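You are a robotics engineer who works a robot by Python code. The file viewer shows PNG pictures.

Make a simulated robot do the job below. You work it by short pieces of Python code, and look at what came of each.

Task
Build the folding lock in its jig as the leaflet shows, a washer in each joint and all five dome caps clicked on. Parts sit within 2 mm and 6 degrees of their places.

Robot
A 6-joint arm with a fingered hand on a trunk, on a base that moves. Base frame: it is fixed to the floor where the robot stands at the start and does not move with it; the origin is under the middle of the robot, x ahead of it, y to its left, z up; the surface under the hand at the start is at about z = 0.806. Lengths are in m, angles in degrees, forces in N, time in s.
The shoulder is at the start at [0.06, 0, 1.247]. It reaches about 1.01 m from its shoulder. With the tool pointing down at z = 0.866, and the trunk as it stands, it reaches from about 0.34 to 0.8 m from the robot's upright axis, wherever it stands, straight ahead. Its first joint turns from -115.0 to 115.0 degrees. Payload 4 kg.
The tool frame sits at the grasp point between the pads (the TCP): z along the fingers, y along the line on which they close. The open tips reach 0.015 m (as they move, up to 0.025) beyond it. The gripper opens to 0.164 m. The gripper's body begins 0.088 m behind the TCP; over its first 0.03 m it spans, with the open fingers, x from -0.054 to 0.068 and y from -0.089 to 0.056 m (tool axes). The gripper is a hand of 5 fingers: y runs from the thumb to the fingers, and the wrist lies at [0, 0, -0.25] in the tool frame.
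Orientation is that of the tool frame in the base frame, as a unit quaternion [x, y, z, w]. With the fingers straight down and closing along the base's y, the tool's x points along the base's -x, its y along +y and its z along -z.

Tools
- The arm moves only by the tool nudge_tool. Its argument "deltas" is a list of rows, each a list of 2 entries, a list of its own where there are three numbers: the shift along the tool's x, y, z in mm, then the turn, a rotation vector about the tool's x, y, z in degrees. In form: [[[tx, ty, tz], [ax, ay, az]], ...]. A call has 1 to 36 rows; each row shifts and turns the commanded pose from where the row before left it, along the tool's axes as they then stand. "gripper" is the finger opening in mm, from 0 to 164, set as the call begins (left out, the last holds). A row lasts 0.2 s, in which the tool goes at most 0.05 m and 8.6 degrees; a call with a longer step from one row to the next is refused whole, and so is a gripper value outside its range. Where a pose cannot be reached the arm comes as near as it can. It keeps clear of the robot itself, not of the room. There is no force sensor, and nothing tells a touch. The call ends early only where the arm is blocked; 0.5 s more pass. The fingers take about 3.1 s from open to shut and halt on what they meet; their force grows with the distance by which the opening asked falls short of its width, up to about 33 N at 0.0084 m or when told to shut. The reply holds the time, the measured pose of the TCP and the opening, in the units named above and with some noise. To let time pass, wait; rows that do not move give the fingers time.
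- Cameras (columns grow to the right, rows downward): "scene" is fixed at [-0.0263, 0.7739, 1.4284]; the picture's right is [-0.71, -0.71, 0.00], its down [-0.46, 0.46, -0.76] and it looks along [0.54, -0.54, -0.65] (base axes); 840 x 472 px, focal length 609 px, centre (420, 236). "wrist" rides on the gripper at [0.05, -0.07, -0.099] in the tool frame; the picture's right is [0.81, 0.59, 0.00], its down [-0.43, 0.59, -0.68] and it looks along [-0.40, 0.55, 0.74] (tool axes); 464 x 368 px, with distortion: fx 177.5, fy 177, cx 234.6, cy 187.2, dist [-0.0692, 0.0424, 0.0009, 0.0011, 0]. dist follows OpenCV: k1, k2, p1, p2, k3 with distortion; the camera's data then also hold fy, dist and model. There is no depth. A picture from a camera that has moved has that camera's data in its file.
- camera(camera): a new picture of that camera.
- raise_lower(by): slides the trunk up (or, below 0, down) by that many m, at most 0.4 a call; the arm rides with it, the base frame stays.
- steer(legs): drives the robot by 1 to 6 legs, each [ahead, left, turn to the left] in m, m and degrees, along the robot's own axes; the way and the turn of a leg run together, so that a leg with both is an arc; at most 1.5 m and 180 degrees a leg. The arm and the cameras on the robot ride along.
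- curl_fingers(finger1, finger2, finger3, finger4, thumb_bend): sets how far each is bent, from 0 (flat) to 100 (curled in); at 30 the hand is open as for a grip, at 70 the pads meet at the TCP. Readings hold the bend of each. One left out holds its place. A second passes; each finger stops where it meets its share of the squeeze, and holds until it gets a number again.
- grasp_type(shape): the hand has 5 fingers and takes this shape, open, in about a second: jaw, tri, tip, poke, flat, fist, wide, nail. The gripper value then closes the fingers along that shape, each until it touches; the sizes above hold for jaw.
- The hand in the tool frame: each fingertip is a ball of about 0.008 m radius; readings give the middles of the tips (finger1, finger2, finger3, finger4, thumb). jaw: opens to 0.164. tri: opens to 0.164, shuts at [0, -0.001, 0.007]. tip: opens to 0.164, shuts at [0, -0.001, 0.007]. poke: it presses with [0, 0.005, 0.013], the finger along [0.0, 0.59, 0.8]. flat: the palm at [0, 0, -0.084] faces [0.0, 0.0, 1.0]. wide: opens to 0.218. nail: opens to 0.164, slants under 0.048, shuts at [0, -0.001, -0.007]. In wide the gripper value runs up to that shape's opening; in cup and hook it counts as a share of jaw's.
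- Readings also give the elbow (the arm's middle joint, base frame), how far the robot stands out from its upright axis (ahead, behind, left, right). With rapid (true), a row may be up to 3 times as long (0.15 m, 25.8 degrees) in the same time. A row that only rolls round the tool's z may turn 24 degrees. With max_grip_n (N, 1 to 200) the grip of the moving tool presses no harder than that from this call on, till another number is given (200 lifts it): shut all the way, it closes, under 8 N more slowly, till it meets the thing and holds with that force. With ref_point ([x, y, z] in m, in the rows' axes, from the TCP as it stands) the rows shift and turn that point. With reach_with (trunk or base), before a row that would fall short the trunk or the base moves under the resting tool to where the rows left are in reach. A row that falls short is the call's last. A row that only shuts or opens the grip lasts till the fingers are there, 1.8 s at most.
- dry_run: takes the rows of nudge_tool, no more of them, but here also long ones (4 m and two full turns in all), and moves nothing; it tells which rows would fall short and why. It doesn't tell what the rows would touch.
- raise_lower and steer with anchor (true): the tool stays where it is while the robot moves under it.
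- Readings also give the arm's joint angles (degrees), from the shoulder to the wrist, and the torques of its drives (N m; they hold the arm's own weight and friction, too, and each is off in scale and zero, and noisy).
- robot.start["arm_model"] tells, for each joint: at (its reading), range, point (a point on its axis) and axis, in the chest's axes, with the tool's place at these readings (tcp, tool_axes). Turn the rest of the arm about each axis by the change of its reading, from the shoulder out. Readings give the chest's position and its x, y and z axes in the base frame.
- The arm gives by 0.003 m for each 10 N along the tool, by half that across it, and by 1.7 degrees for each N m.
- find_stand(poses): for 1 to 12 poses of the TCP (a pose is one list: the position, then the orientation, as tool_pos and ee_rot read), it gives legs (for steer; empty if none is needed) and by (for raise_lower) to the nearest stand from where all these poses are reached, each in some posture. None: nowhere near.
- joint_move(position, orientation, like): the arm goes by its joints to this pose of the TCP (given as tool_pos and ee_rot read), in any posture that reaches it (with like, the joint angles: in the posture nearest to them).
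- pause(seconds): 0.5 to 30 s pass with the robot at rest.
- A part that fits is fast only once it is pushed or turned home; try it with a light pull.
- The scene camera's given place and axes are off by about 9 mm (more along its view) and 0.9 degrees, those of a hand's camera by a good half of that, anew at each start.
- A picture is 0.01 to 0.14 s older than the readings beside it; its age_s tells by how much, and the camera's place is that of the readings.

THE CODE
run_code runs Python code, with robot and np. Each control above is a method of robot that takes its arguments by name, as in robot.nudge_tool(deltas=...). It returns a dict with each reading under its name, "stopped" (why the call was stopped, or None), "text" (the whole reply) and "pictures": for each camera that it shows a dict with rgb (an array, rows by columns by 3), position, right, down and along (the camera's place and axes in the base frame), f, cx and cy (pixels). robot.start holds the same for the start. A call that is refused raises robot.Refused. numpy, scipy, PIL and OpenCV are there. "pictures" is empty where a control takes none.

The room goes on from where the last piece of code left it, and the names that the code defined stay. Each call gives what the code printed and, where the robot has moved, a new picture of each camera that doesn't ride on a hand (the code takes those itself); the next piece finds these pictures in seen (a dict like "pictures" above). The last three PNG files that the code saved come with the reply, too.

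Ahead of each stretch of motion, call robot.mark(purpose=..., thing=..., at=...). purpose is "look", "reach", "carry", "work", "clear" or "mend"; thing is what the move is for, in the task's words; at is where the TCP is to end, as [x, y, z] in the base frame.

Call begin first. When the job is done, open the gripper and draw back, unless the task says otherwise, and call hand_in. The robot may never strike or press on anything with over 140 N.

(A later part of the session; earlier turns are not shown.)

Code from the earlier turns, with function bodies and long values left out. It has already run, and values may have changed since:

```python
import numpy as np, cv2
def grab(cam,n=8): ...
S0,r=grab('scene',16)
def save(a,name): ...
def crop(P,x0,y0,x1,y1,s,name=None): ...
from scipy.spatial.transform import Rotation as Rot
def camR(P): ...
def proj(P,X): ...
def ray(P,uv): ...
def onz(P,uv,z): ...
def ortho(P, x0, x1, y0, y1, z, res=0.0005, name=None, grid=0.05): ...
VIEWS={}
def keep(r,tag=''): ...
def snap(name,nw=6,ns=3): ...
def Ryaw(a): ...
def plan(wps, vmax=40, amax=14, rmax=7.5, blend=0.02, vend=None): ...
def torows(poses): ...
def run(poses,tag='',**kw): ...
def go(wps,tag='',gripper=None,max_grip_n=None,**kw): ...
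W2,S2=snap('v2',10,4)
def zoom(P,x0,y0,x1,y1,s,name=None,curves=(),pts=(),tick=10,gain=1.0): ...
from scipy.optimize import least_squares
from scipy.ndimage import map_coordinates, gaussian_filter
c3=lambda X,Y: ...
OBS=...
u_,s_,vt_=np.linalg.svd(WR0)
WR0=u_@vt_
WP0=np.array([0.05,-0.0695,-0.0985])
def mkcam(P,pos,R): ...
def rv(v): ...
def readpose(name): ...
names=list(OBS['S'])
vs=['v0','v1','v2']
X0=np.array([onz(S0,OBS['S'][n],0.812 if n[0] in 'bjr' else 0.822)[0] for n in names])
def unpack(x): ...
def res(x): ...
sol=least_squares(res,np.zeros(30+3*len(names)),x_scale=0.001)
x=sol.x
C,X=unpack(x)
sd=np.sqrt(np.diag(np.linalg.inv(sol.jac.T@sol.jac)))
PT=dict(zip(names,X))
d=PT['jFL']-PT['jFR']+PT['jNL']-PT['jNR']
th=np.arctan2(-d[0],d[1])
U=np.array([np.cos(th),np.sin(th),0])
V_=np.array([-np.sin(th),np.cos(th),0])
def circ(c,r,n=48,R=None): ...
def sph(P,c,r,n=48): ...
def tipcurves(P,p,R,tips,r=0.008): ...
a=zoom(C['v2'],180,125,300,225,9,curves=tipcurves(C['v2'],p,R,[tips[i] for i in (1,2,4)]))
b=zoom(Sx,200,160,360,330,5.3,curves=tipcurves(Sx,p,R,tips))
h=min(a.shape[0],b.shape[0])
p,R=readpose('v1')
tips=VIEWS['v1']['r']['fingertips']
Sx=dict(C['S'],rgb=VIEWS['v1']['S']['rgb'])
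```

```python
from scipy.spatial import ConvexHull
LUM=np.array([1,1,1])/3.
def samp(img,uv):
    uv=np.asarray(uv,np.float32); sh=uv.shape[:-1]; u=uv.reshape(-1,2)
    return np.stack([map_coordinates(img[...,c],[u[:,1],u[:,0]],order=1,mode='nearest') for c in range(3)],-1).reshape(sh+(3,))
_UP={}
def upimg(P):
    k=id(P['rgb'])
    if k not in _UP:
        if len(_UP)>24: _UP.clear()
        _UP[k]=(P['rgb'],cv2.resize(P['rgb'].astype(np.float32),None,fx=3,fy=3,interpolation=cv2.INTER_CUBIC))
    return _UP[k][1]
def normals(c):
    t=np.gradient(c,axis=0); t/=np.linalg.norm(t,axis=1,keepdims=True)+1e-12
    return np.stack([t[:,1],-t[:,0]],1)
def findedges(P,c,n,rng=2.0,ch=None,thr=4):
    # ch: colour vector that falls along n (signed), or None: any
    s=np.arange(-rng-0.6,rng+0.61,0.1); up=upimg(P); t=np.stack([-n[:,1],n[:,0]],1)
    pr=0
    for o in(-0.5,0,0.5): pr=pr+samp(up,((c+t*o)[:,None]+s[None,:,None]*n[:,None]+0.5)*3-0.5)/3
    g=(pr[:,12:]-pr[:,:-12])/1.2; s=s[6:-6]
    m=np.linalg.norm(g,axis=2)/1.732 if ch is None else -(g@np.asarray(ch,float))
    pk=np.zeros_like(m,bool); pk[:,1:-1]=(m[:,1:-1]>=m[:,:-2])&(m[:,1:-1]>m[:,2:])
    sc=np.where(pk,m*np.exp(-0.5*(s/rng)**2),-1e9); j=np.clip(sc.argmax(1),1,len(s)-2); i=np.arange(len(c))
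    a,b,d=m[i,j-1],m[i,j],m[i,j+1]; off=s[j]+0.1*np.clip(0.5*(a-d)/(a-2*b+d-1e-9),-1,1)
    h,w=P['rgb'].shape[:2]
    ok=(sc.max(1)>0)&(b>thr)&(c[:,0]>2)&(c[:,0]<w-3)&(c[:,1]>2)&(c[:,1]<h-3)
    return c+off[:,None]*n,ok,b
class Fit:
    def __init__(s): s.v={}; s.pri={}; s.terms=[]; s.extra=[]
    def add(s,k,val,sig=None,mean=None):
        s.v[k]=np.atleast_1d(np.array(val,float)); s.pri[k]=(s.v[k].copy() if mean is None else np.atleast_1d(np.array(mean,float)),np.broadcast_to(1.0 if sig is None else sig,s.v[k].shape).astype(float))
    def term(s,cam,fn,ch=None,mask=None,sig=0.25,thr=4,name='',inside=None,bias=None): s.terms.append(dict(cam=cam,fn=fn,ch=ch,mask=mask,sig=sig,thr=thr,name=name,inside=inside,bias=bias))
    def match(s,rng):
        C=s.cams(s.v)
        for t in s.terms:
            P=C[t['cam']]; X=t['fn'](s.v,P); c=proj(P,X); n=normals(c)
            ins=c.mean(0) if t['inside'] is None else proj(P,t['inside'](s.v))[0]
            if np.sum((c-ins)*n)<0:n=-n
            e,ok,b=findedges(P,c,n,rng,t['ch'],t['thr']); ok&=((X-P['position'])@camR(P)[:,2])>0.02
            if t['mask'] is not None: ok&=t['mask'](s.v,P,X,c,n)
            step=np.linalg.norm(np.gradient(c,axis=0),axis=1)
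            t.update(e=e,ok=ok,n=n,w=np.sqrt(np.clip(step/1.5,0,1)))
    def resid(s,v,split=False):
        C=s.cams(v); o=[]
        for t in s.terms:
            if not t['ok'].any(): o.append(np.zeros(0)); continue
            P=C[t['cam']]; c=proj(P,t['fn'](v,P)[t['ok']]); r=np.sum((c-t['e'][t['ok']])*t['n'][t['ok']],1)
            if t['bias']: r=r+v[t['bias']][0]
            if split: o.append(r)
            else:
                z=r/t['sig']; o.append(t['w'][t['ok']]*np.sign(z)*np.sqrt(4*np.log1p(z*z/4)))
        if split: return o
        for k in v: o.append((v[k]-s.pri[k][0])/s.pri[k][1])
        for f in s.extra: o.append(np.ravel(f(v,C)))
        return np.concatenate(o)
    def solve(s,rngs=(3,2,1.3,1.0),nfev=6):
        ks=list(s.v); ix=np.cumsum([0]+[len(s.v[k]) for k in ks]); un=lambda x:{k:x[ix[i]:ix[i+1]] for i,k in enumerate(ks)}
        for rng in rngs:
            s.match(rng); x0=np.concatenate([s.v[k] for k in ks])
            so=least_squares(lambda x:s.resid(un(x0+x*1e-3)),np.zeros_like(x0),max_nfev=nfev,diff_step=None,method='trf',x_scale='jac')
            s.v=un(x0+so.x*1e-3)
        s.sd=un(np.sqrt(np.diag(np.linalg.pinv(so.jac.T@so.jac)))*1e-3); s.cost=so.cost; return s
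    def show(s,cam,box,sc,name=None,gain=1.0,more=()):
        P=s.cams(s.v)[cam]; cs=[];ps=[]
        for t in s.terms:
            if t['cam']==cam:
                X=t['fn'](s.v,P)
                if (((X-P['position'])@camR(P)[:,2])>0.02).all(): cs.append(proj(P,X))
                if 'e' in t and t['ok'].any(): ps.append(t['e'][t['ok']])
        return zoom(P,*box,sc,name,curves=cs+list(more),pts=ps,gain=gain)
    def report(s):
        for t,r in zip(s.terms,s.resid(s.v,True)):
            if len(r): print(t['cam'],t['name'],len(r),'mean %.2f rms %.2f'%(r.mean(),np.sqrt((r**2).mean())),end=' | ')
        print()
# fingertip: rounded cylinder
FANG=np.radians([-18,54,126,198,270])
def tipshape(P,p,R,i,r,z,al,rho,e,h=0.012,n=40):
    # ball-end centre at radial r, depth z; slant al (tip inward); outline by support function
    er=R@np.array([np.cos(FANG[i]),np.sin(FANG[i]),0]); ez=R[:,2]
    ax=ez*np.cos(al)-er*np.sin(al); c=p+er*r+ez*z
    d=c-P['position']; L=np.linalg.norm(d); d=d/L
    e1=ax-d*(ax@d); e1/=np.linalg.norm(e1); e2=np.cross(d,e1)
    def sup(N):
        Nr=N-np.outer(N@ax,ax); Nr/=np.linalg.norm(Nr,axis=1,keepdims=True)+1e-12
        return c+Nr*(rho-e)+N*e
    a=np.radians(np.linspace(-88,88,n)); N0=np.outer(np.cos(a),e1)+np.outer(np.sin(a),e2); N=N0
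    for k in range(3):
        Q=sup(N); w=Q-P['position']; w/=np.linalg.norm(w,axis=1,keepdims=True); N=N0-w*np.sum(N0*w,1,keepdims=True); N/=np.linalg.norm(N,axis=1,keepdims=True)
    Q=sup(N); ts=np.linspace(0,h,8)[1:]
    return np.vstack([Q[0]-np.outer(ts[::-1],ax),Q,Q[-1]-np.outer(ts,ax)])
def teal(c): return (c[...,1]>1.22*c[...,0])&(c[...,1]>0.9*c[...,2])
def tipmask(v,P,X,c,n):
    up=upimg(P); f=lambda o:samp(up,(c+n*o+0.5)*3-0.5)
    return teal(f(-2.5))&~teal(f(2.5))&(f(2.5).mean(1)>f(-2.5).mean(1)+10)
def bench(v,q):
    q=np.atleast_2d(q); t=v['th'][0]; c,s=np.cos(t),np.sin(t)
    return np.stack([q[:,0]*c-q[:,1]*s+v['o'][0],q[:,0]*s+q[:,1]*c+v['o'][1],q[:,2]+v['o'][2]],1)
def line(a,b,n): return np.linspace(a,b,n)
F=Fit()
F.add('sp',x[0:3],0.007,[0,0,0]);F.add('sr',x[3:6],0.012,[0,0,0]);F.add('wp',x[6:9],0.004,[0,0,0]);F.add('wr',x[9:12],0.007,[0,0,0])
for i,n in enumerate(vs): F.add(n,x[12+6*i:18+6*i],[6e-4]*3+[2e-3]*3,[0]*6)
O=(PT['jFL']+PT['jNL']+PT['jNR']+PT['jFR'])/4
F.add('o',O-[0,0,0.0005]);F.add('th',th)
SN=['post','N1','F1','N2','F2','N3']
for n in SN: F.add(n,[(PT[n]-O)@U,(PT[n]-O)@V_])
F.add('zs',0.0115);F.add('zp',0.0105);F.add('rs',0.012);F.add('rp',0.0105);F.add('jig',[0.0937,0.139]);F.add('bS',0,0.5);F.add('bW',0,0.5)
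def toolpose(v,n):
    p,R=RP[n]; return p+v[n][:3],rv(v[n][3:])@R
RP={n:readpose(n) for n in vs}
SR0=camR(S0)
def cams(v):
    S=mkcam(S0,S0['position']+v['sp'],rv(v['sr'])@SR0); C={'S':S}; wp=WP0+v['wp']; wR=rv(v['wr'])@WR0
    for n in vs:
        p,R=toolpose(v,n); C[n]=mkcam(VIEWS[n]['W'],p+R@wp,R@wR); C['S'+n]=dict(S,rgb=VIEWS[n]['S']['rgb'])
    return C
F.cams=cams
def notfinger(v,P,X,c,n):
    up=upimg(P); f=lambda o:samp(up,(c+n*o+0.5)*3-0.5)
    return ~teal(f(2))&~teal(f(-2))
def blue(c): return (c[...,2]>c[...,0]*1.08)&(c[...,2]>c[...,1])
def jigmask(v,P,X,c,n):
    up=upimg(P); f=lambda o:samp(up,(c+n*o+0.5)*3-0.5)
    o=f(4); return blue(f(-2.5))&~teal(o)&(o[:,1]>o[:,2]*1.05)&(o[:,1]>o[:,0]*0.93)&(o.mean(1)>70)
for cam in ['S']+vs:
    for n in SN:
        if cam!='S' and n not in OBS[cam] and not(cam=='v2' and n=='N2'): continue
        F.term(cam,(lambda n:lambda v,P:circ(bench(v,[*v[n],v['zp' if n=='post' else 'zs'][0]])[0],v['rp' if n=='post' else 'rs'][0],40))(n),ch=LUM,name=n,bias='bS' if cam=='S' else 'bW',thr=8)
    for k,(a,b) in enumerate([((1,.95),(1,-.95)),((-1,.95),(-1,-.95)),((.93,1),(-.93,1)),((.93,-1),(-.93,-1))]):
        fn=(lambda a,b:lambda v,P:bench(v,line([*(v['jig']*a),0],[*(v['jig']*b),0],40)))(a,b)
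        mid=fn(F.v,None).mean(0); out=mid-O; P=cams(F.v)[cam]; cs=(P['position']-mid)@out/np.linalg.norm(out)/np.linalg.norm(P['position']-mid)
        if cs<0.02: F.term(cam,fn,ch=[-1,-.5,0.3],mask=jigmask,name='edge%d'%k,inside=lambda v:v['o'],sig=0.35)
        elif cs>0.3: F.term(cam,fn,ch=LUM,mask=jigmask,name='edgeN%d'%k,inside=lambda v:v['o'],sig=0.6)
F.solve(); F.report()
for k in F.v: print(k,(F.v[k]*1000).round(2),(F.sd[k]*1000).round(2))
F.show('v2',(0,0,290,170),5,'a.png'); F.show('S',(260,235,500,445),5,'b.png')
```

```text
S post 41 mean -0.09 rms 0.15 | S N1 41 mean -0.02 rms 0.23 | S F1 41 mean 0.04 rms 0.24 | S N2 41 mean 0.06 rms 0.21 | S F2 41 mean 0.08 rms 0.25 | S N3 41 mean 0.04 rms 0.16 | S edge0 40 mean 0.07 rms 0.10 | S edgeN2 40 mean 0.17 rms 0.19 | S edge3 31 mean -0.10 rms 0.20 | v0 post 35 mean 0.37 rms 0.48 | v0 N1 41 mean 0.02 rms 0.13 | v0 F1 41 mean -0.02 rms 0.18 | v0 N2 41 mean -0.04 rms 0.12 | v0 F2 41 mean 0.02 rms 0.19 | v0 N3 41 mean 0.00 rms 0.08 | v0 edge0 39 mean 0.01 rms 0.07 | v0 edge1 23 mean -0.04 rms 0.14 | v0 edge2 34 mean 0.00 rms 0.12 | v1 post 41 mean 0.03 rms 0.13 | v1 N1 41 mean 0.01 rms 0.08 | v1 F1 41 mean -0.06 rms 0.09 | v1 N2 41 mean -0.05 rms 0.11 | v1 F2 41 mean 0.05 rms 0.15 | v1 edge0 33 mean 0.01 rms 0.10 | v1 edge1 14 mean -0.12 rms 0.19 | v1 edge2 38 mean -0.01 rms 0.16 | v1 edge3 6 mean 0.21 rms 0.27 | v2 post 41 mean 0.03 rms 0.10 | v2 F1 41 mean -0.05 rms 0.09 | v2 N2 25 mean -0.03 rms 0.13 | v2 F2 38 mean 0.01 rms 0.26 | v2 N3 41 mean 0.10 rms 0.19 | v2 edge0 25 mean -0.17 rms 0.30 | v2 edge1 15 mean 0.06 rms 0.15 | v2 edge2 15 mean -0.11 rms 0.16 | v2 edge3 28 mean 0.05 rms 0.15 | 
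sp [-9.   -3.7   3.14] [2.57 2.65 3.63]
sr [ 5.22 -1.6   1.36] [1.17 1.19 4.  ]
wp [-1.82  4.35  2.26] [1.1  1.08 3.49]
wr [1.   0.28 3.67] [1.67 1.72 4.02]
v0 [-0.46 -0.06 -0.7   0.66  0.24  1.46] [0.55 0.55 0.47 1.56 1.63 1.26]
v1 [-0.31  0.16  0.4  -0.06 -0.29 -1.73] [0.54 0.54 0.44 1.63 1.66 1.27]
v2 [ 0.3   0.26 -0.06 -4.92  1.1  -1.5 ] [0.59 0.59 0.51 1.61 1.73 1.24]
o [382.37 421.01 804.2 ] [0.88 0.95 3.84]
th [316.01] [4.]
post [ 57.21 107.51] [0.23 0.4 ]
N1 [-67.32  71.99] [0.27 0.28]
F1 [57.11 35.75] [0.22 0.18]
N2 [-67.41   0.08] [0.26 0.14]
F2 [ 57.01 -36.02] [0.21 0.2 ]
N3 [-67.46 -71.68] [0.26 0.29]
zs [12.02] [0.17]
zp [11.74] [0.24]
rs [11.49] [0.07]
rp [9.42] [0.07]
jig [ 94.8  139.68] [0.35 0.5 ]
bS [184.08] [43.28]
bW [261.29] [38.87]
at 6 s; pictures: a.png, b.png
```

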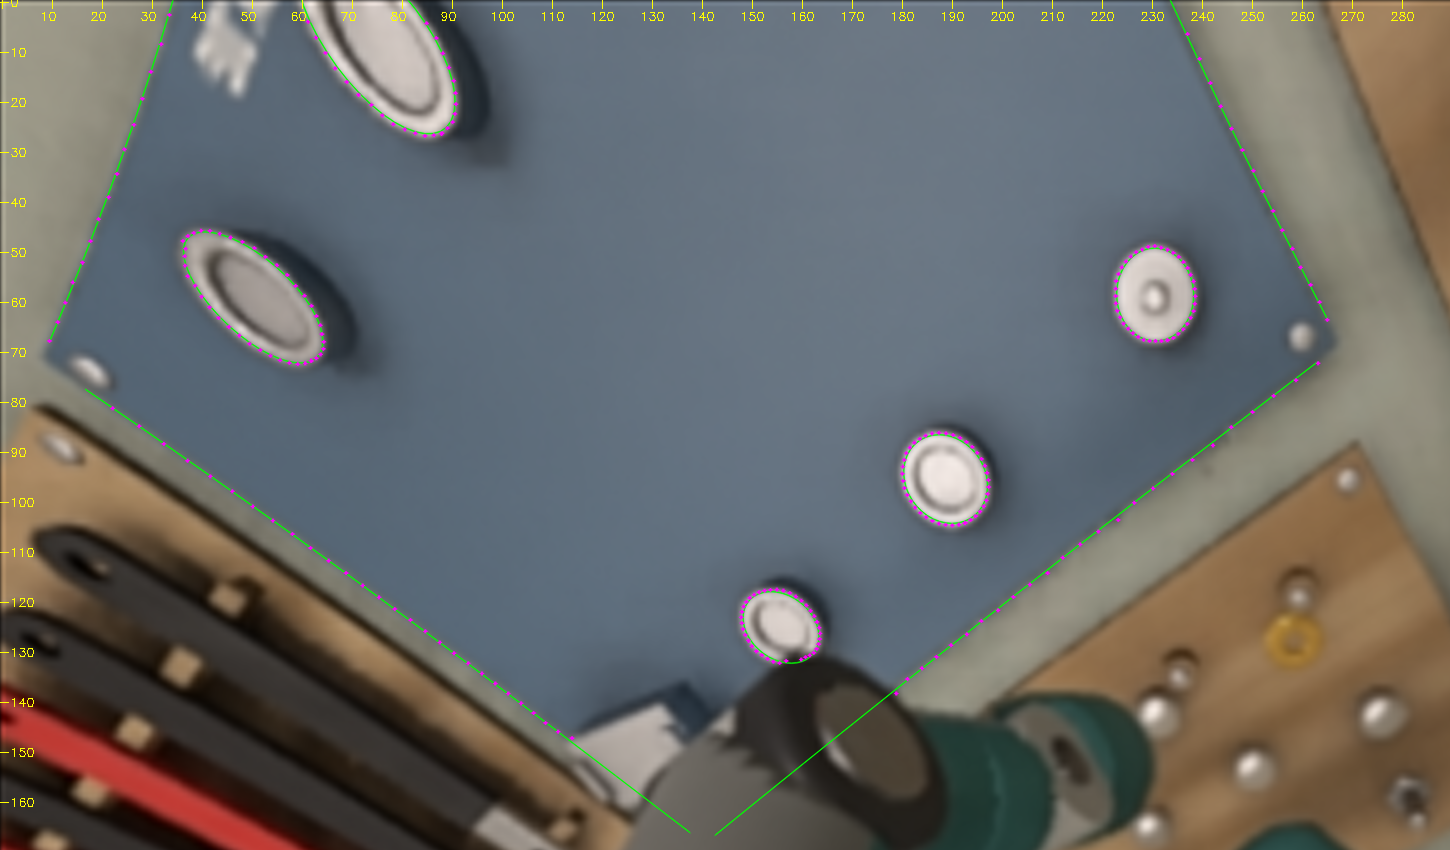

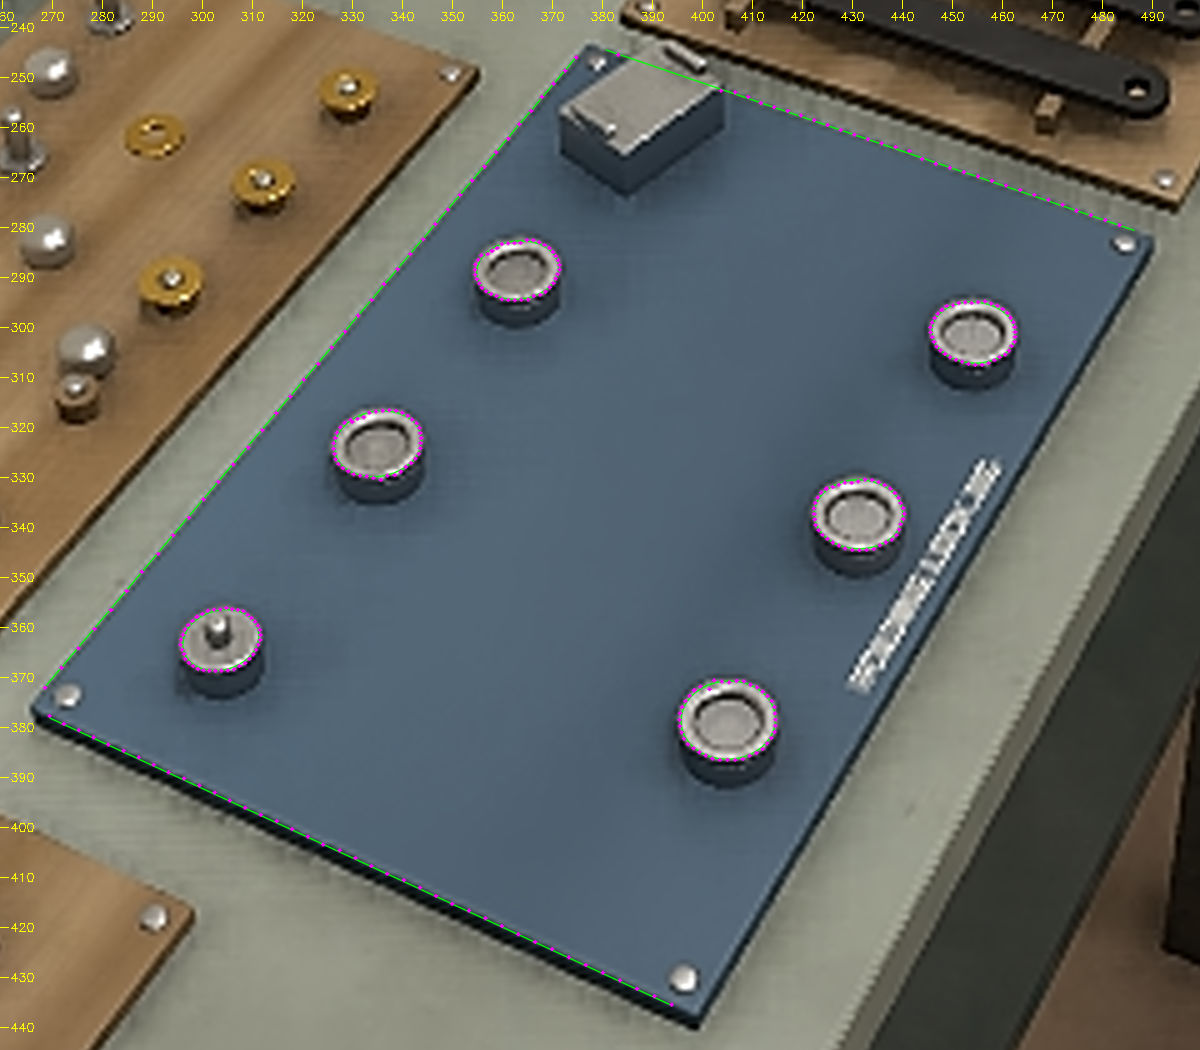

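```python
F.add('wi',[0,0,0,0],[0.003,0.002,0.002,0.003]); F.add('si',[0],0.003)
def cams(v):
    S=mkcam(S0,S0['position']+v['sp'],rv(v['sr'])@SR0); S['f']=S0['f']*(1+v['si'][0]); C={'S':S}; wp=WP0+v['wp']; wR=rv(v['wr'])@WR0; k=v['wi']
    for n in vs:
        p,R=toolpose(v,n); W=mkcam(VIEWS[n]['W'],p+R@wp,R@wR)
        W['f']=177.5*(1+k[0]); W['fy']=177.0*(1+k[0]); W['cx']=234.6+177*k[1]; W['cy']=187.2+177*k[2]; W['dist']=np.array([-0.0692+k[3],0.0424,0.0009,0.0011,0])
        C[n]=W; C['S'+n]=dict(S,rgb=VIEWS[n]['S']['rgb'])
    return C
F.cams=cams
F.add('tipshape',[0.010,0.007],0.002); F.add('thumbshape',[0.010,0.007],0.002)
F.add('open',[0.092,0.008,0.0],[0.002,0.003,0.2]); F.add('t20',[0.019,0.007,0.4],[0.002,0.003,0.3]);F.add('flat',[0.118,-0.009,-0.3],[0.002,0.003,0.5])
def tipterm(cam,view,i,st):
    def fn(v,P):
        p,R=toolpose(v,view); sh=v['thumbshape' if i==4 else 'tipshape']; return tipshape(P,p,R,i,*v[st],*sh,h=0.008)
    F.term(cam,fn,ch=-LUM,mask=tipmask,name='tip%d'%i,sig=0.5,thr=6)
for i in (0,1,2): tipterm('Sv1','v1',i,'open'); tipterm('Sv0','v0',i,'open')
for i in (1,2,4): tipterm('Sv2','v2',i,'t20'); tipterm('v2','v2',i,'t20')
for i in (0,3): tipterm('Sv2','v2',i,'flat')
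tipterm('v1','v1',2,'open'); tipterm('v0','v0',2,'open')
F.solve((4,3,2,1.3)); F.report()
for k in F.v: print(k,(F.v[k]*1000).round(2),(F.sd[k]*1000).round(2))
a=F.show('v2',(180,125,300,225),9); b=F.show('Sv2',(200,160,360,330),5.3); h=min(a.shape[0],b.shape[0]); save(np.hstack([a[:h],b[:h]]),'a.png')
F.show('Sv1',(210,120,450,240),6,'b.png')
```

```text
S post 41 mean -0.10 rms 0.16 | S N1 41 mean -0.02 rms 0.24 | S F1 41 mean 0.03 rms 0.22 | S N2 41 mean 0.06 rms 0.20 | S F2 41 mean 0.08 rms 0.25 | S N3 41 mean 0.04 rms 0.17 | S edge0 40 mean 0.05 rms 0.09 | S edgeN2 40 mean 0.11 rms 0.14 | S edge3 31 mean -0.08 rms 0.21 | v0 post 35 mean 0.37 rms 0.47 | v0 N1 41 mean 0.02 rms 0.13 | v0 F1 41 mean -0.02 rms 0.18 | v0 N2 41 mean -0.04 rms 0.11 | v0 F2 41 mean 0.01 rms 0.16 | v0 N3 41 mean 0.00 rms 0.07 | v0 edge0 39 mean 0.01 rms 0.08 | v0 edge1 24 mean 0.00 rms 0.14 | v0 edge2 34 mean 0.02 rms 0.11 | v1 post 41 mean 0.02 rms 0.11 | v1 N1 41 mean 0.01 rms 0.08 | v1 F1 41 mean -0.07 rms 0.10 | v1 N2 41 mean -0.05 rms 0.11 | v1 F2 41 mean 0.04 rms 0.13 | v1 edge0 33 mean 0.02 rms 0.08 | v1 edge1 14 mean -0.02 rms 0.15 | v1 edge2 38 mean -0.01 rms 0.12 | v1 edge3 6 mean 0.14 rms 0.22 | v2 post 41 mean 0.03 rms 0.10 | v2 F1 41 mean -0.04 rms 0.09 | v2 N2 25 mean -0.01 rms 0.11 | v2 F2 38 mean 0.02 rms 0.23 | v2 N3 41 mean 0.07 rms 0.18 | v2 edge0 25 mean -0.16 rms 0.30 | v2 edge1 15 mean 0.01 rms 0.13 | v2 edge2 15 mean -0.09 rms 0.15 | v2 edge3 28 mean 0.06 rms 0.14 | Sv1 tip0 51 mean 0.07 rms 0.14 | Sv0 tip0 46 mean -0.02 rms 0.17 | Sv1 tip1 54 mean -0.07 rms 0.16 | Sv0 tip1 43 mean -0.11 rms 0.28 | Sv1 tip2 54 mean -0.02 rms 0.16 | Sv0 tip2 12 mean 0.04 rms 0.41 | Sv2 tip1 40 mean -0.16 rms 0.52 | v2 tip1 44 mean -0.08 rms 0.44 | Sv2 tip2 38 mean -0.31 rms 0.38 | v2 tip2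 48 mean 0.29 rms 0.40 | Sv2 tip4 46 mean -0.10 rms 0.59 | v2 tip4 39 mean 0.04 rms 0.40 | Sv2 tip0 38 mean -0.05 rms 0.26 | Sv2 tip3 29 mean -0.13 rms 0.22 | v1 tip2 52 mean 0.12 rms 0.23 | v0 tip2 48 mean 0.16 rms 0.24 | 
sp [-8.97 -4.03  3.9 ] [1.6  1.33 2.08]
sr [ 6.04 -1.71  1.71] [0.95 0.88 1.3 ]
wp [-1.06  4.92  2.93] [0.32 0.42 1.61]
wr [ 1.47 -1.3   3.21] [1.72 1.3  0.95]
v0 [-0.51 -0.28 -0.62 -0.53 -0.31  0.66] [0.42 0.51 0.43 1.2  1.13 1.23]
v1 [-0.37  0.18 -0.   -1.61 -1.42 -1.94] [0.41 0.4  0.39 1.19 1.11 1.21]
v2 [ 0.23  0.06 -0.17 -4.68  2.69 -1.73] [0.44 0.45 0.47 1.22 1.42 1.2 ]
o [382.6  421.31 804.48] [0.47 0.48 1.83]
th [315.44] [1.4]
post [ 57.26 107.68] [0.19 0.33]
N1 [-67.39  72.05] [0.21 0.25]
F1 [57.27 35.96] [0.18 0.17]
N2 [-67.5    0.14] [0.2  0.13]
F2 [ 57.2 -35.8] [0.18 0.17]
N3 [-67.53 -71.66] [0.21 0.23]
zs [12.05] [0.16]
zp [11.76] [0.23]
rs [11.52] [0.07]
rp [9.43] [0.07]
jig [ 94.99 139.81] [0.28 0.4 ]
bS [176.88] [43.39]
bW [248.58] [38.95]
wi [ 0.25 -0.82 -2.63 -1.83] [1.56 0.97 1.48 1.29]
si [-1.4] [2.4]
tipshape [10.2   8.37] [0.05 0.34]
thumbshape [9.89 8.3 ] [0.12 1.44]
open [  92.09    8.9  -156.25] [ 0.27  1.57 26.16]
t20 [ 18.97  10.49 746.9 ] [ 0.18  1.57 32.47]
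flat [ 118.55   -9.13 -543.42] [  0.44   1.57 114.76]
at 6 s; pictures: a.png, b.png
```

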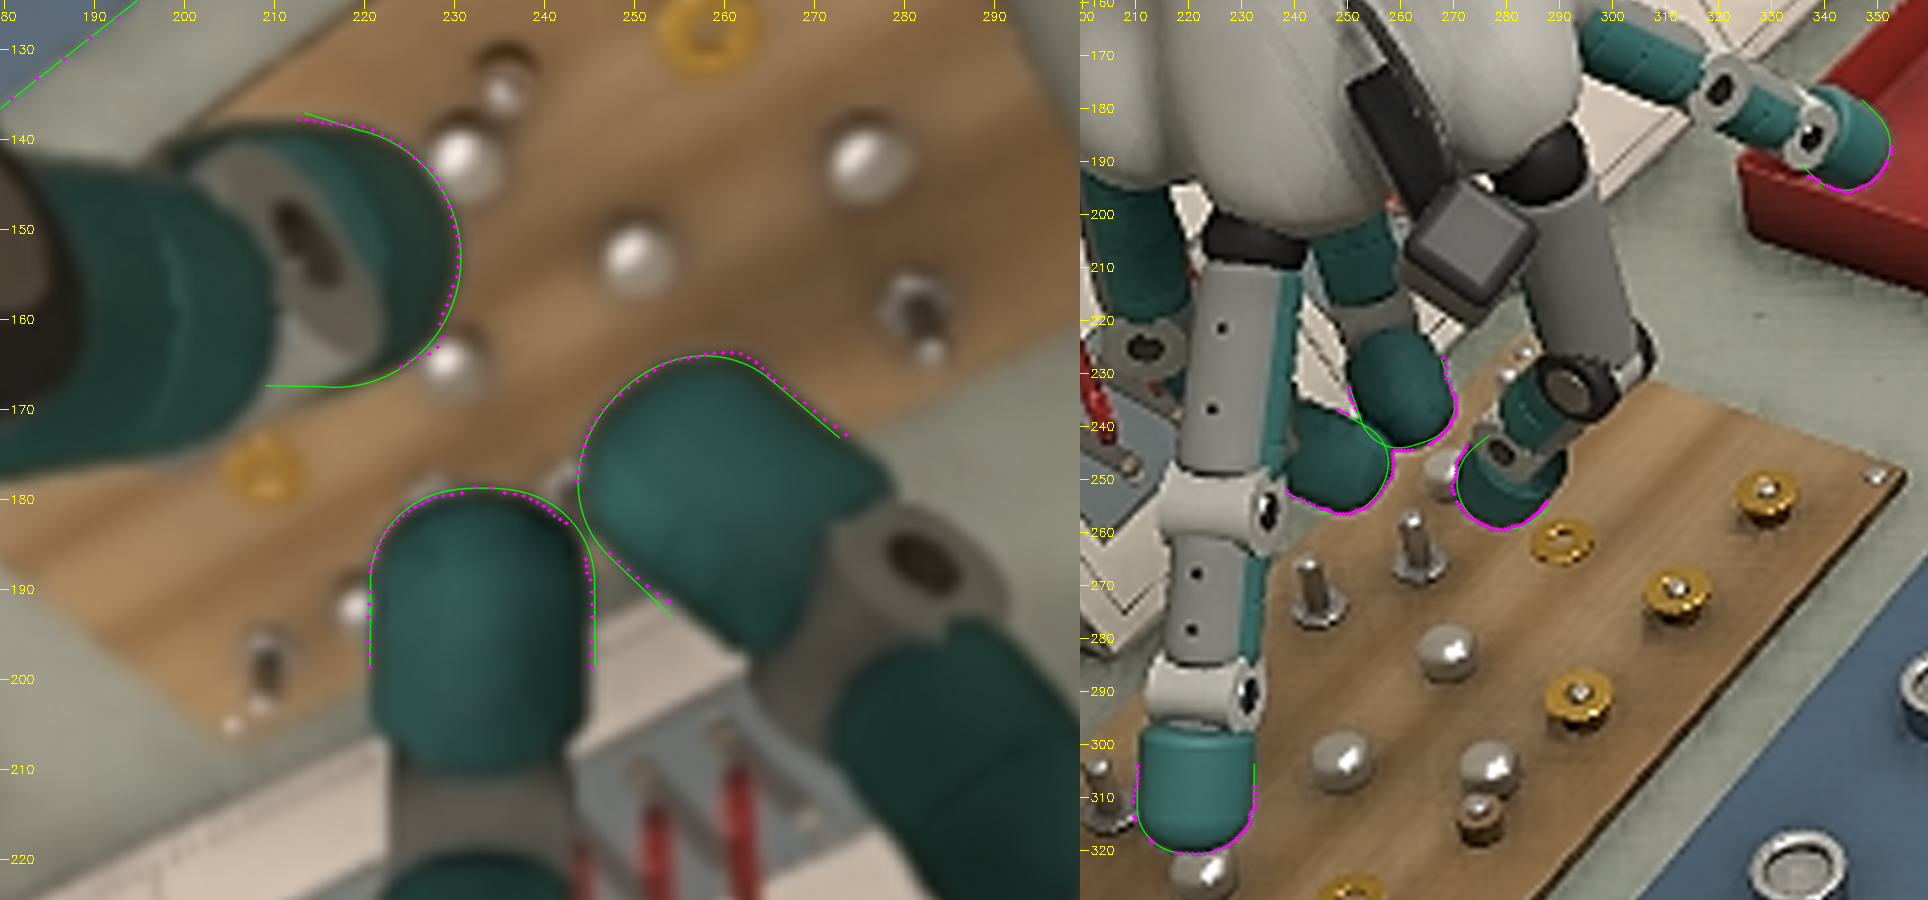

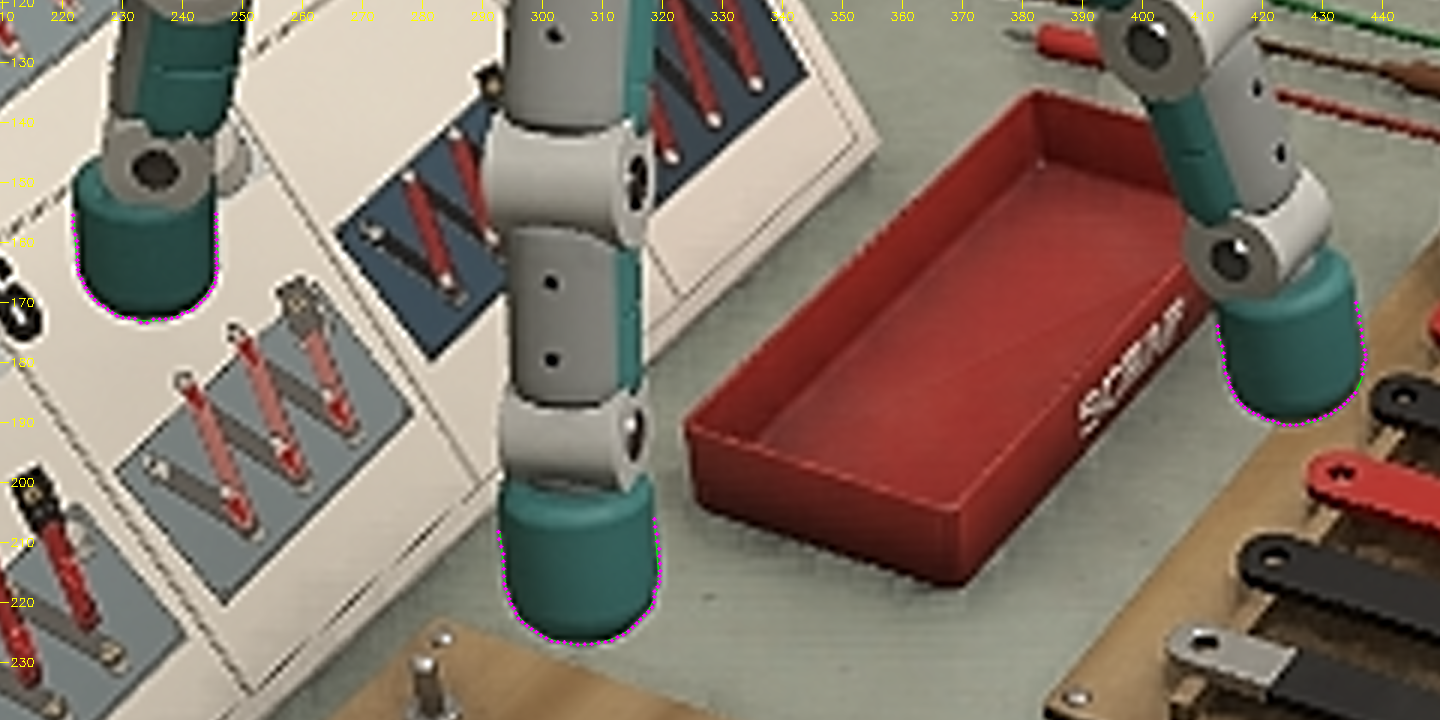

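```python
F.pri['o']=(np.array([0.38,0.42,0.806]),np.array([1,1,0.0003])); F.pri['jig']=(np.array([0.095,0.140]),np.array([2e-4,2e-4]))
F.pri['wi']=(np.zeros(4),np.array([0.001,0.002,0.002,0.001])); F.pri['si']=(np.zeros(1),np.array([0.001]))
F.solve((1.3,1.0))
for k in F.v: print(k,(F.v[k]*1000).round(2),end='; ')
CAL={k:v.copy() for k,v in F.v.items()}; C=cams(CAL)
def B(u,v,z=0): return bench(CAL,np.array([u,v,z])/1000.)[0]     # bench mm -> base m
def Binv(X):
    t=CAL['th'][0]; d=(np.asarray(X)-CAL['o'])*1000; return np.stack([d[...,0]*np.cos(t)+d[...,1]*np.sin(t),-d[...,0]*np.sin(t)+d[...,1]*np.cos(t),d[...,2]],-1)
A0=np.degrees(CAL['th'][0])
EZ=np.array([0,0,1.])
def cylsil(P,base,r,h,et=0.0,eb=0.0,ax=EZ,n=24,ns=6,parts='tsb'):
    d=base+ax*h/2-P['position']; d/=np.linalg.norm(d); e1=ax-d*(ax@d); e1/=np.linalg.norm(e1); e2=np.cross(d,e1)
    def arc(c,e,sg):
        a=np.radians(np.linspace(-89,89,n)); N0=sg*(np.outer(np.cos(a),e1)+np.outer(np.sin(a),e2)); N=N0
        for k in range(3):
            Nr=N-np.outer(N@ax,ax); Nr/=np.linalg.norm(Nr,axis=1,keepdims=True)+1e-12; Q=c+Nr*(r-e)+N*e
            w=Q-P['position']; w/=np.linalg.norm(w,axis=1,keepdims=True); N=N0-w*np.sum(N0*w,1,keepdims=True); N/=np.linalg.norm(N,axis=1,keepdims=True)
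        return Q
    T=arc(base+ax*(h-et),et,1); Bm=arc(base+ax*eb,eb,-1)
    if parts=='b': return Bm
    if parts=='t': return T
    if parts=='ts': return np.vstack([np.linspace(Bm[-1],T[0],ns+2)[:-1],T,np.linspace(T[-1],Bm[0],ns+2)[1:]])
    return np.vstack([T,np.linspace(T[-1],Bm[0],ns+2)[1:-1],Bm,np.linspace(Bm[-1],T[0],ns+2)[1:-1]])
def hitcyl(P,X,base,r,h,ax=EZ,n=40):
    # is the sight line from X to the camera inside the cylinder anywhere
    d=P['position']-X; d/=np.linalg.norm(d,axis=1,keepdims=True); t=np.linspace(0.0005,0.05,n*2)
    q=X[:,None]+d[:,None]*t[None,:,None]-base; z=q@ax; rr=np.linalg.norm(q-z[...,None]*ax,axis=2)
    return ((z>0)&(z<h)&(rr<r)).any(1)
G=Fit(); G.cams=lambda v:C
G.add('zb',0.804,0.001); G.add('pin',[0.007,0.0025,0.003,0.021],0.003); G.add('cap',[0.0075,0.009,0.004],0.003); G.add('wash',[0.009,0.0035,0.0015,0.010],0.003)
px=dict(P1=(205.4,312.7),P2=(227.6,293.9),P3=(244.7,274.1),P4=(263.9,266.1),P5=(281.7,238.3),C1=(223.2,324.3),C2=(248.9,303.3),C3=(269.2,282.8),C4=(269.7,248.9),C5=(276.8,304.6),Wa=(250.8,329.6),Wb=(290.6,261.4),W3=(293.8,290.7),W4=(312.2,271.1),W5=(329.3,252.4))
for k,uv in px.items(): G.add(k,onz(C['S'],uv,0.804+{'P':0.002,'C':0.004,'W':0.001 if k[1] in 'ab' else 0.011}[k[0]])[0,:2],0.003)
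YEL=np.array([0.3,0.7,-1.0])
base=lambda v,k,dz=0:np.array([*v[k],v['zb'][0]+dz])
for cam in ['S','v2','v1','v0']:
  for k in px:
    if cam=='v2' and k not in('P1','P5','C1','C2','Wa','Wb'): continue
    if cam in('v1','v0') and (k[0]=='P' or k=='C5'): continue
    if k[0]=='P':
        G.term(cam,(lambda k:lambda v,P:cylsil(P,base(v,k),v['pin'][0],v['pin'][1],0.0005,0.0005,ns=1))(k),mask=(lambda k:lambda v,P,X,c,n:~hitcyl(P,X,base(v,k),0.0042,0.022))(k),name=k+'h',thr=3,sig=0.4)
        G.term(cam,(lambda k:lambda v,P:cylsil(P,base(v,k,0.007),v['pin'][2],v['pin'][3]-0.007,0.002,parts='ts',n=12,ns=8))(k),name=k+'s',thr=3,sig=0.4)
    elif k[0]=='C': G.term(cam,(lambda k:lambda v,P:cylsil(P,base(v,k),*v['cap'],ns=2))(k),ch=[-0.5,0,1] if cam!='S' else None,name=k,thr=2,sig=0.4)
    else:
        G.term(cam,(lambda k:lambda v,P:cylsil(P,base(v,k,0 if k[1] in 'ab' else v['wash'][3]),v['wash'][0],v['wash'][2],ns=1))(k),ch=YEL,name=k,thr=4,sig=0.4)
G.solve((1.5,1.2,1.0))
for k in G.v: print(k,(G.v[k]*1000).round(2),(G.sd[k]*1000).round(2), Binv([*G.v[k],0.804]).round(1) if k in px else '')
G.show('S',(190,222,345,348),10,'a.png'); G.show('v2',(195,105,300,210),10,'b.png')
```

```text
sp [-9.03 -4.27  4.72]; sr [ 6.34 -2.1   2.  ]; wp [-0.95  5.    2.6 ]; wr [ 2.12 -2.04  3.82]; v0 [-0.48 -0.15 -0.45 -0.29  0.11  0.82]; v1 [-0.36  0.18  0.27 -1.44 -1.26 -1.7 ]; v2 [ 0.33  0.01  0.32 -3.69  3.02 -1.44]; o [382.76 421.46 805.67]; th [315.4]; post [ 57.19 107.58]; N1 [-67.35  71.97]; F1 [57.19 35.91]; N2 [-67.45   0.14]; F2 [ 57.12 -35.8 ]; N3 [-67.47 -71.6 ]; zs [12.02]; zp [11.74]; rs [11.51]; rp [9.43]; jig [ 94.9 139.7]; bS [175.18]; bW [246.78]; wi [-0.39 -1.28 -3.6  -0.94]; si [-0.69]; tipshape [10.19  8.35]; thumbshape [9.89 8.43]; open [  92.01    8.29 -156.5 ]; t20 [ 18.96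  10.   791.78]; flat [ 118.58   -9.55 -561.01]; zb [803.72] [0.24] 
pin [ 6.95  2.03  3.43 17.92] [0.15 0.55 0.09 0.37] 
cap [8.1  9.84 6.45] [0.12 0.97 1.6 ] 
wash [8.72 3.5  1.62 9.35] [0.09 3.   0.3  0.33] 
P1 [578.6  581.21] [0.34 0.14] [235.7  91.1  -1.7]
P2 [588.32 540.33] [0.4 0.2] [232.3  49.2  -1.7]
P3 [605.27 500.89] [0.42 0.23] [236.2   6.5  -1.7]
P4 [599.69 471.21] [0.43 0.25] [221.7 -20.   -1.7]
P5 [632.84 415.38] [0.42 0.26] [235.9 -83.4  -1.7]
C1 [539.42 575.92] [0.28 0.16] [196.8  98.3  -1.7]
C2 [547.09 529.99] [0.3  0.19] [189.9  52.2  -1.7]
C3 [561.83 487.26] [0.32 0.22] [190.7   7.   -1.7]
C4 [622.13 444.59] [0.37 0.24] [234.7 -52.3  -1.7]
C5 [517.24 504.3 ] [0.32 0.23] [153.5  37.   -1.7]
Wa [506.95 553.96] [0.2  0.13] [159.2  87.4  -1.7]
Wb [578.66 437.31] [0.26 0.18] [191.2 -45.7  -1.7]
W3 [517.62 474.51] [0.25 0.18] [144.7   8.6  -1.7]
W4 [531.37 431.34] [0.26 0.18] [144.4 -36.7  -1.7]
W5 [545.25 388.72] [0.25 0.18] [144.3 -81.5  -1.7]
at 6 s; pictures: a.png, b.png
```

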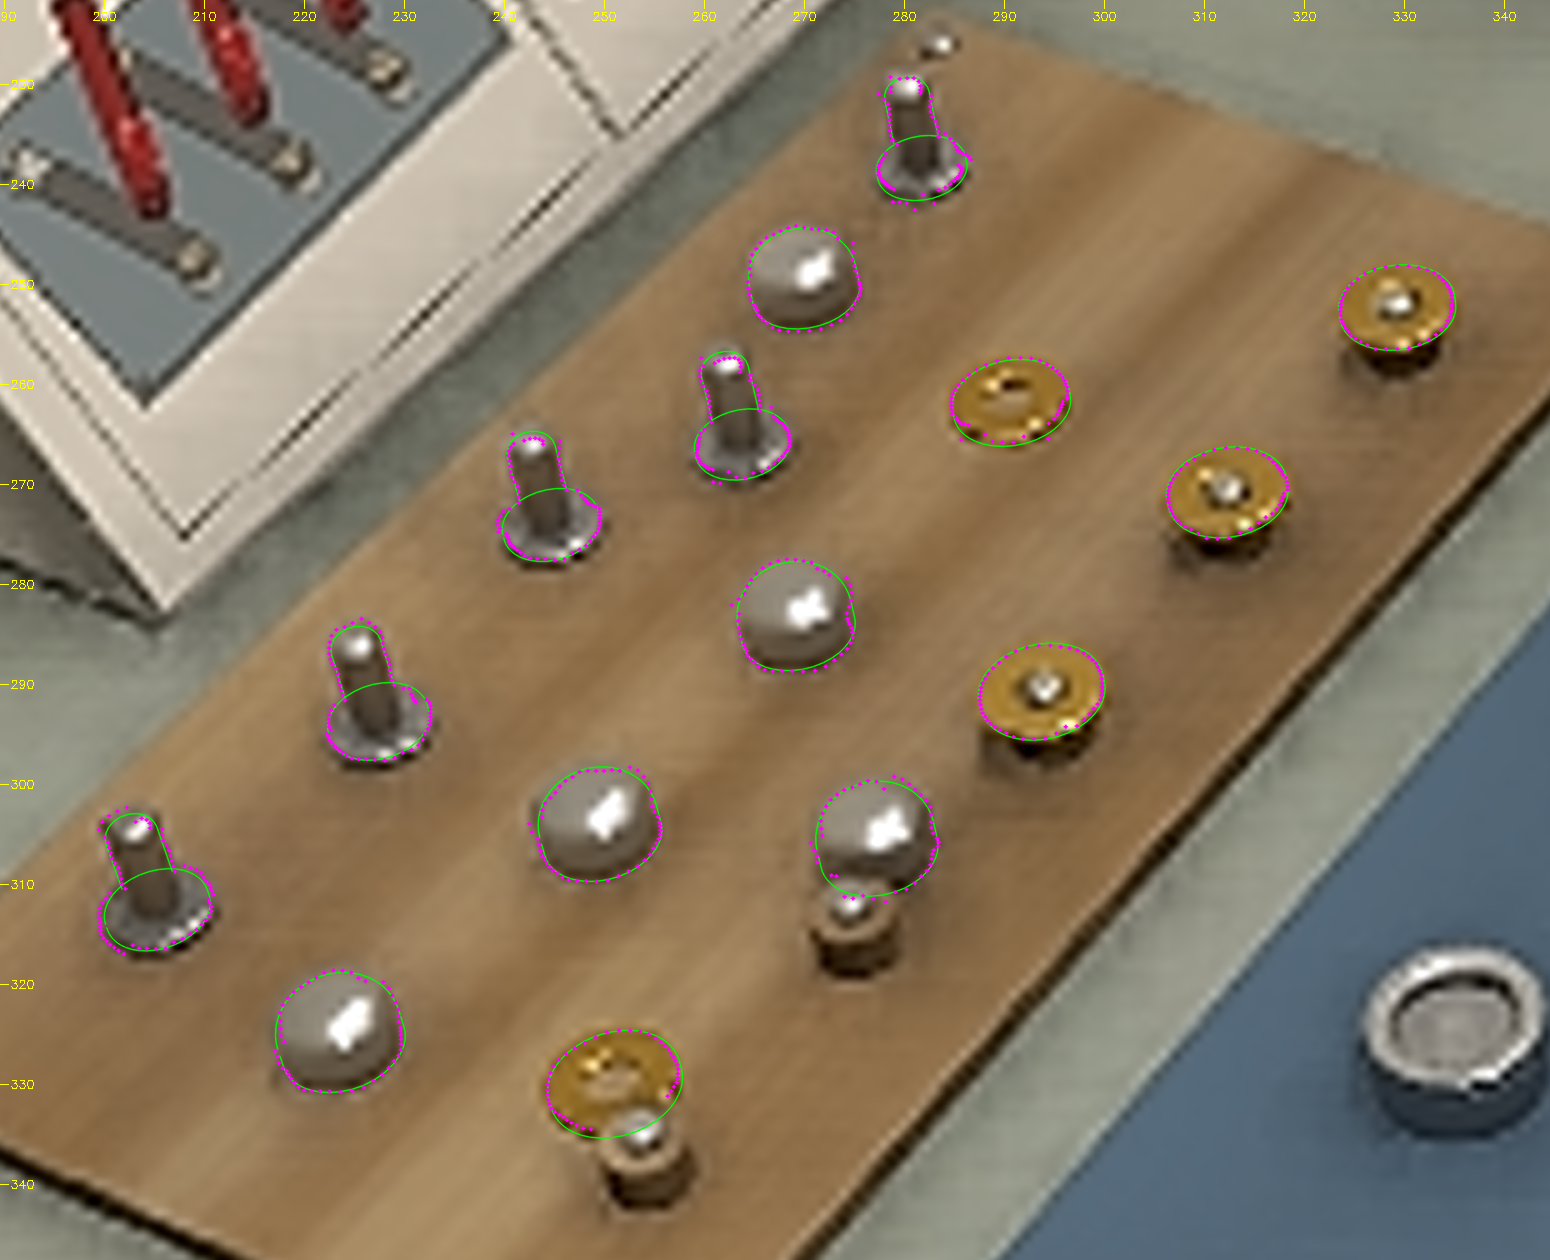

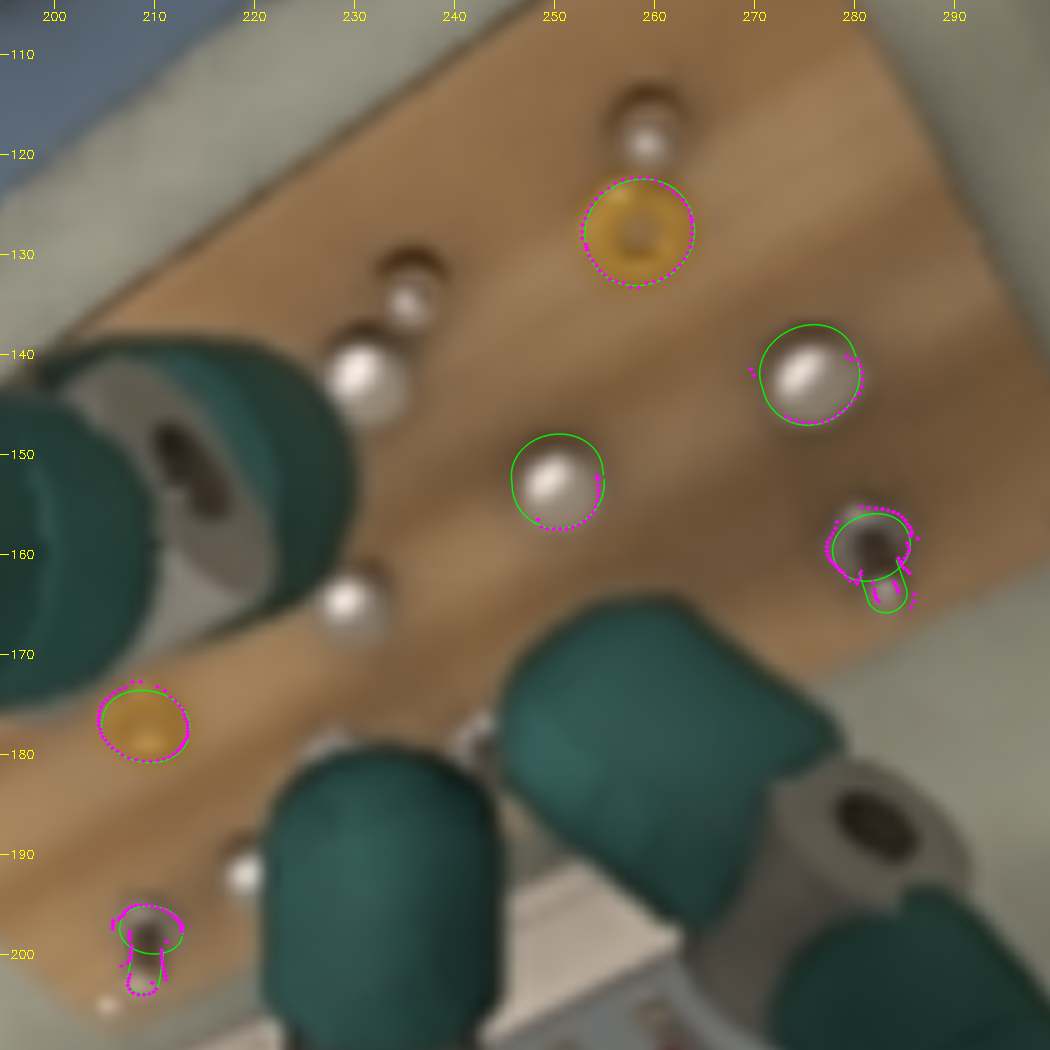

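```python
def tri2(obs):
    A=np.zeros((3,3));b=np.zeros(3)
    for P,uv in obs:
        d=ray(P,uv)[0]; M=np.eye(3)-np.outer(d,d); A+=M; b+=M@P['position']
    X=np.linalg.solve(A,b); return X,[np.linalg.norm(proj(P,X)[0]-uv).round(2) for P,uv in obs]
S=C['S']; ZT=0.7997
def height(P,xy,uv):
    zs=np.linspace(0.79,1.2,2000); X=np.column_stack([np.full(2000,xy[0]),np.full(2000,xy[1]),zs]); e=np.linalg.norm(proj(P,X)-uv,axis=1); return zs[e.argmin()],e.min()
b=onz(S,(369,217),ZT)[0]; hz=height(S,b,(369,204.5)); print('box',Binv(b).round(),hz)
print([Binv(onz(S,q,hz[0])[0]).round() for q in [(324,190.5),(369,204.5),(382,135.5),(423,147)]])
l0=onz(S,(206,283),ZT)[0]; l1=onz(S,(356,143),ZT)[0]; print('leaflet',Binv(l0).round(),Binv(l1).round())
X,e=tri2([(S,(67,100)),(C['v0'],c3(573,858))]); print('leaflet top',Binv(X).round(),e)
X,e=tri2([(C['v1'],c3(566,861)),(C['v0'],c3(737,915))]); print('leaflet2 top',Binv(X).round(),e, Binv(onz(C['v1'],c3(665,577),ZT)[0]).round())
X,e=tri2([(S,(171.5,409.5)),(C['v2'],c3(1083,193))]); print('shackle eye',Binv(X).round(),e)
X,e=tri2([(S,(197,389)),(C['v2'],c3(985,238))]); print('shackle end',Binv(X).round(),e)
X,e=tri2([(S,(163,382)),(C['v2'],c3(1052,322))]); print('shackle bow',Binv(X).round(),e)
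X,e=tri2([(S,(233,408)),(C['v2'],c3(955,82))]); print('bolt',Binv(X).round(),e)
X,e=tri2([(S,(97,388)),(C['v1'],c3(732,588))]); print('key',Binv(X).round(),e)
def borth(P,u0,u1,v0,v1,z,res=0.5,grid=50,name=None):
    us=np.arange(u1,u0,-res); vs_=np.arange(v1,v0,-res); Vv,Uu=np.meshgrid(vs_,us)
    pts=bench(CAL,np.stack([Uu.ravel(),Vv.ravel(),np.full(Uu.size,z)],1)/1000); uv=proj(P,pts).reshape(Uu.shape+(2,)).astype(np.float32)
    a=np.ascontiguousarray(np.clip(cv2.remap(P['rgb'].astype(np.float32),uv[...,0],uv[...,1],cv2.INTER_CUBIC),0,255).astype(np.uint8))
    for u in np.arange(np.ceil(u0/grid)*grid,u1,grid):
        r=int(round((u1-u)/res)); cv2.putText(a,'%d'%u,(2,r+4),0,0.45,(255,255,0),1)
        for v in np.arange(np.ceil(v0/grid)*grid,v1,grid): cv2.drawMarker(a,(int(round((v1-v)/res)),r),(255,255,0),cv2.MARKER_CROSS,7,1)
    for v in np.arange(np.ceil(v0/grid)*grid,v1,grid): cv2.putText(a,'%d'%v,(int(round((v1-v)/res))-14,14),0,0.45,(255,255,0),1)
    if name: save(a,name)
    return a
borth(S,-130,330,-460,300,-2,0.5,50,'a.png')
print(Binv(S['position']))
```

```text
box [ 143. -196.   -6.] (np.float64(0.825687843921961), np.float64(0.9746111197645422))
[array([ 229., -196.,   20.]), array([ 142., -197.,   20.]), array([ 228., -391.,   20.]), array([ 141., -389.,   20.])]
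leaflet [279.  43.  -6.] [ 282. -381.   -6.]
leaflet top [423.  46. 257.] [np.float64(0.64), np.float64(0.31)]
leaflet2 top [396. 215. 276.] [np.float64(3.02), np.float64(2.61)] [296. 234.  -6.]
shackle eye [154. 234.  14.] [np.float64(0.16), np.float64(0.15)]
shackle end [148. 198.  12.] [np.float64(0.47), np.float64(0.42)]
shackle bow [195. 210.  16.] [np.float64(3.32), np.float64(2.81)]
bolt [ 90. 201.  17.] [np.float64(0.02), np.float64(0.02)]
key [218. 266.  56.] [np.float64(0.63), np.float64(0.23)]
[-289.4682348   460.68705639  627.45099204]
at 6 s; pictures: a.png
```

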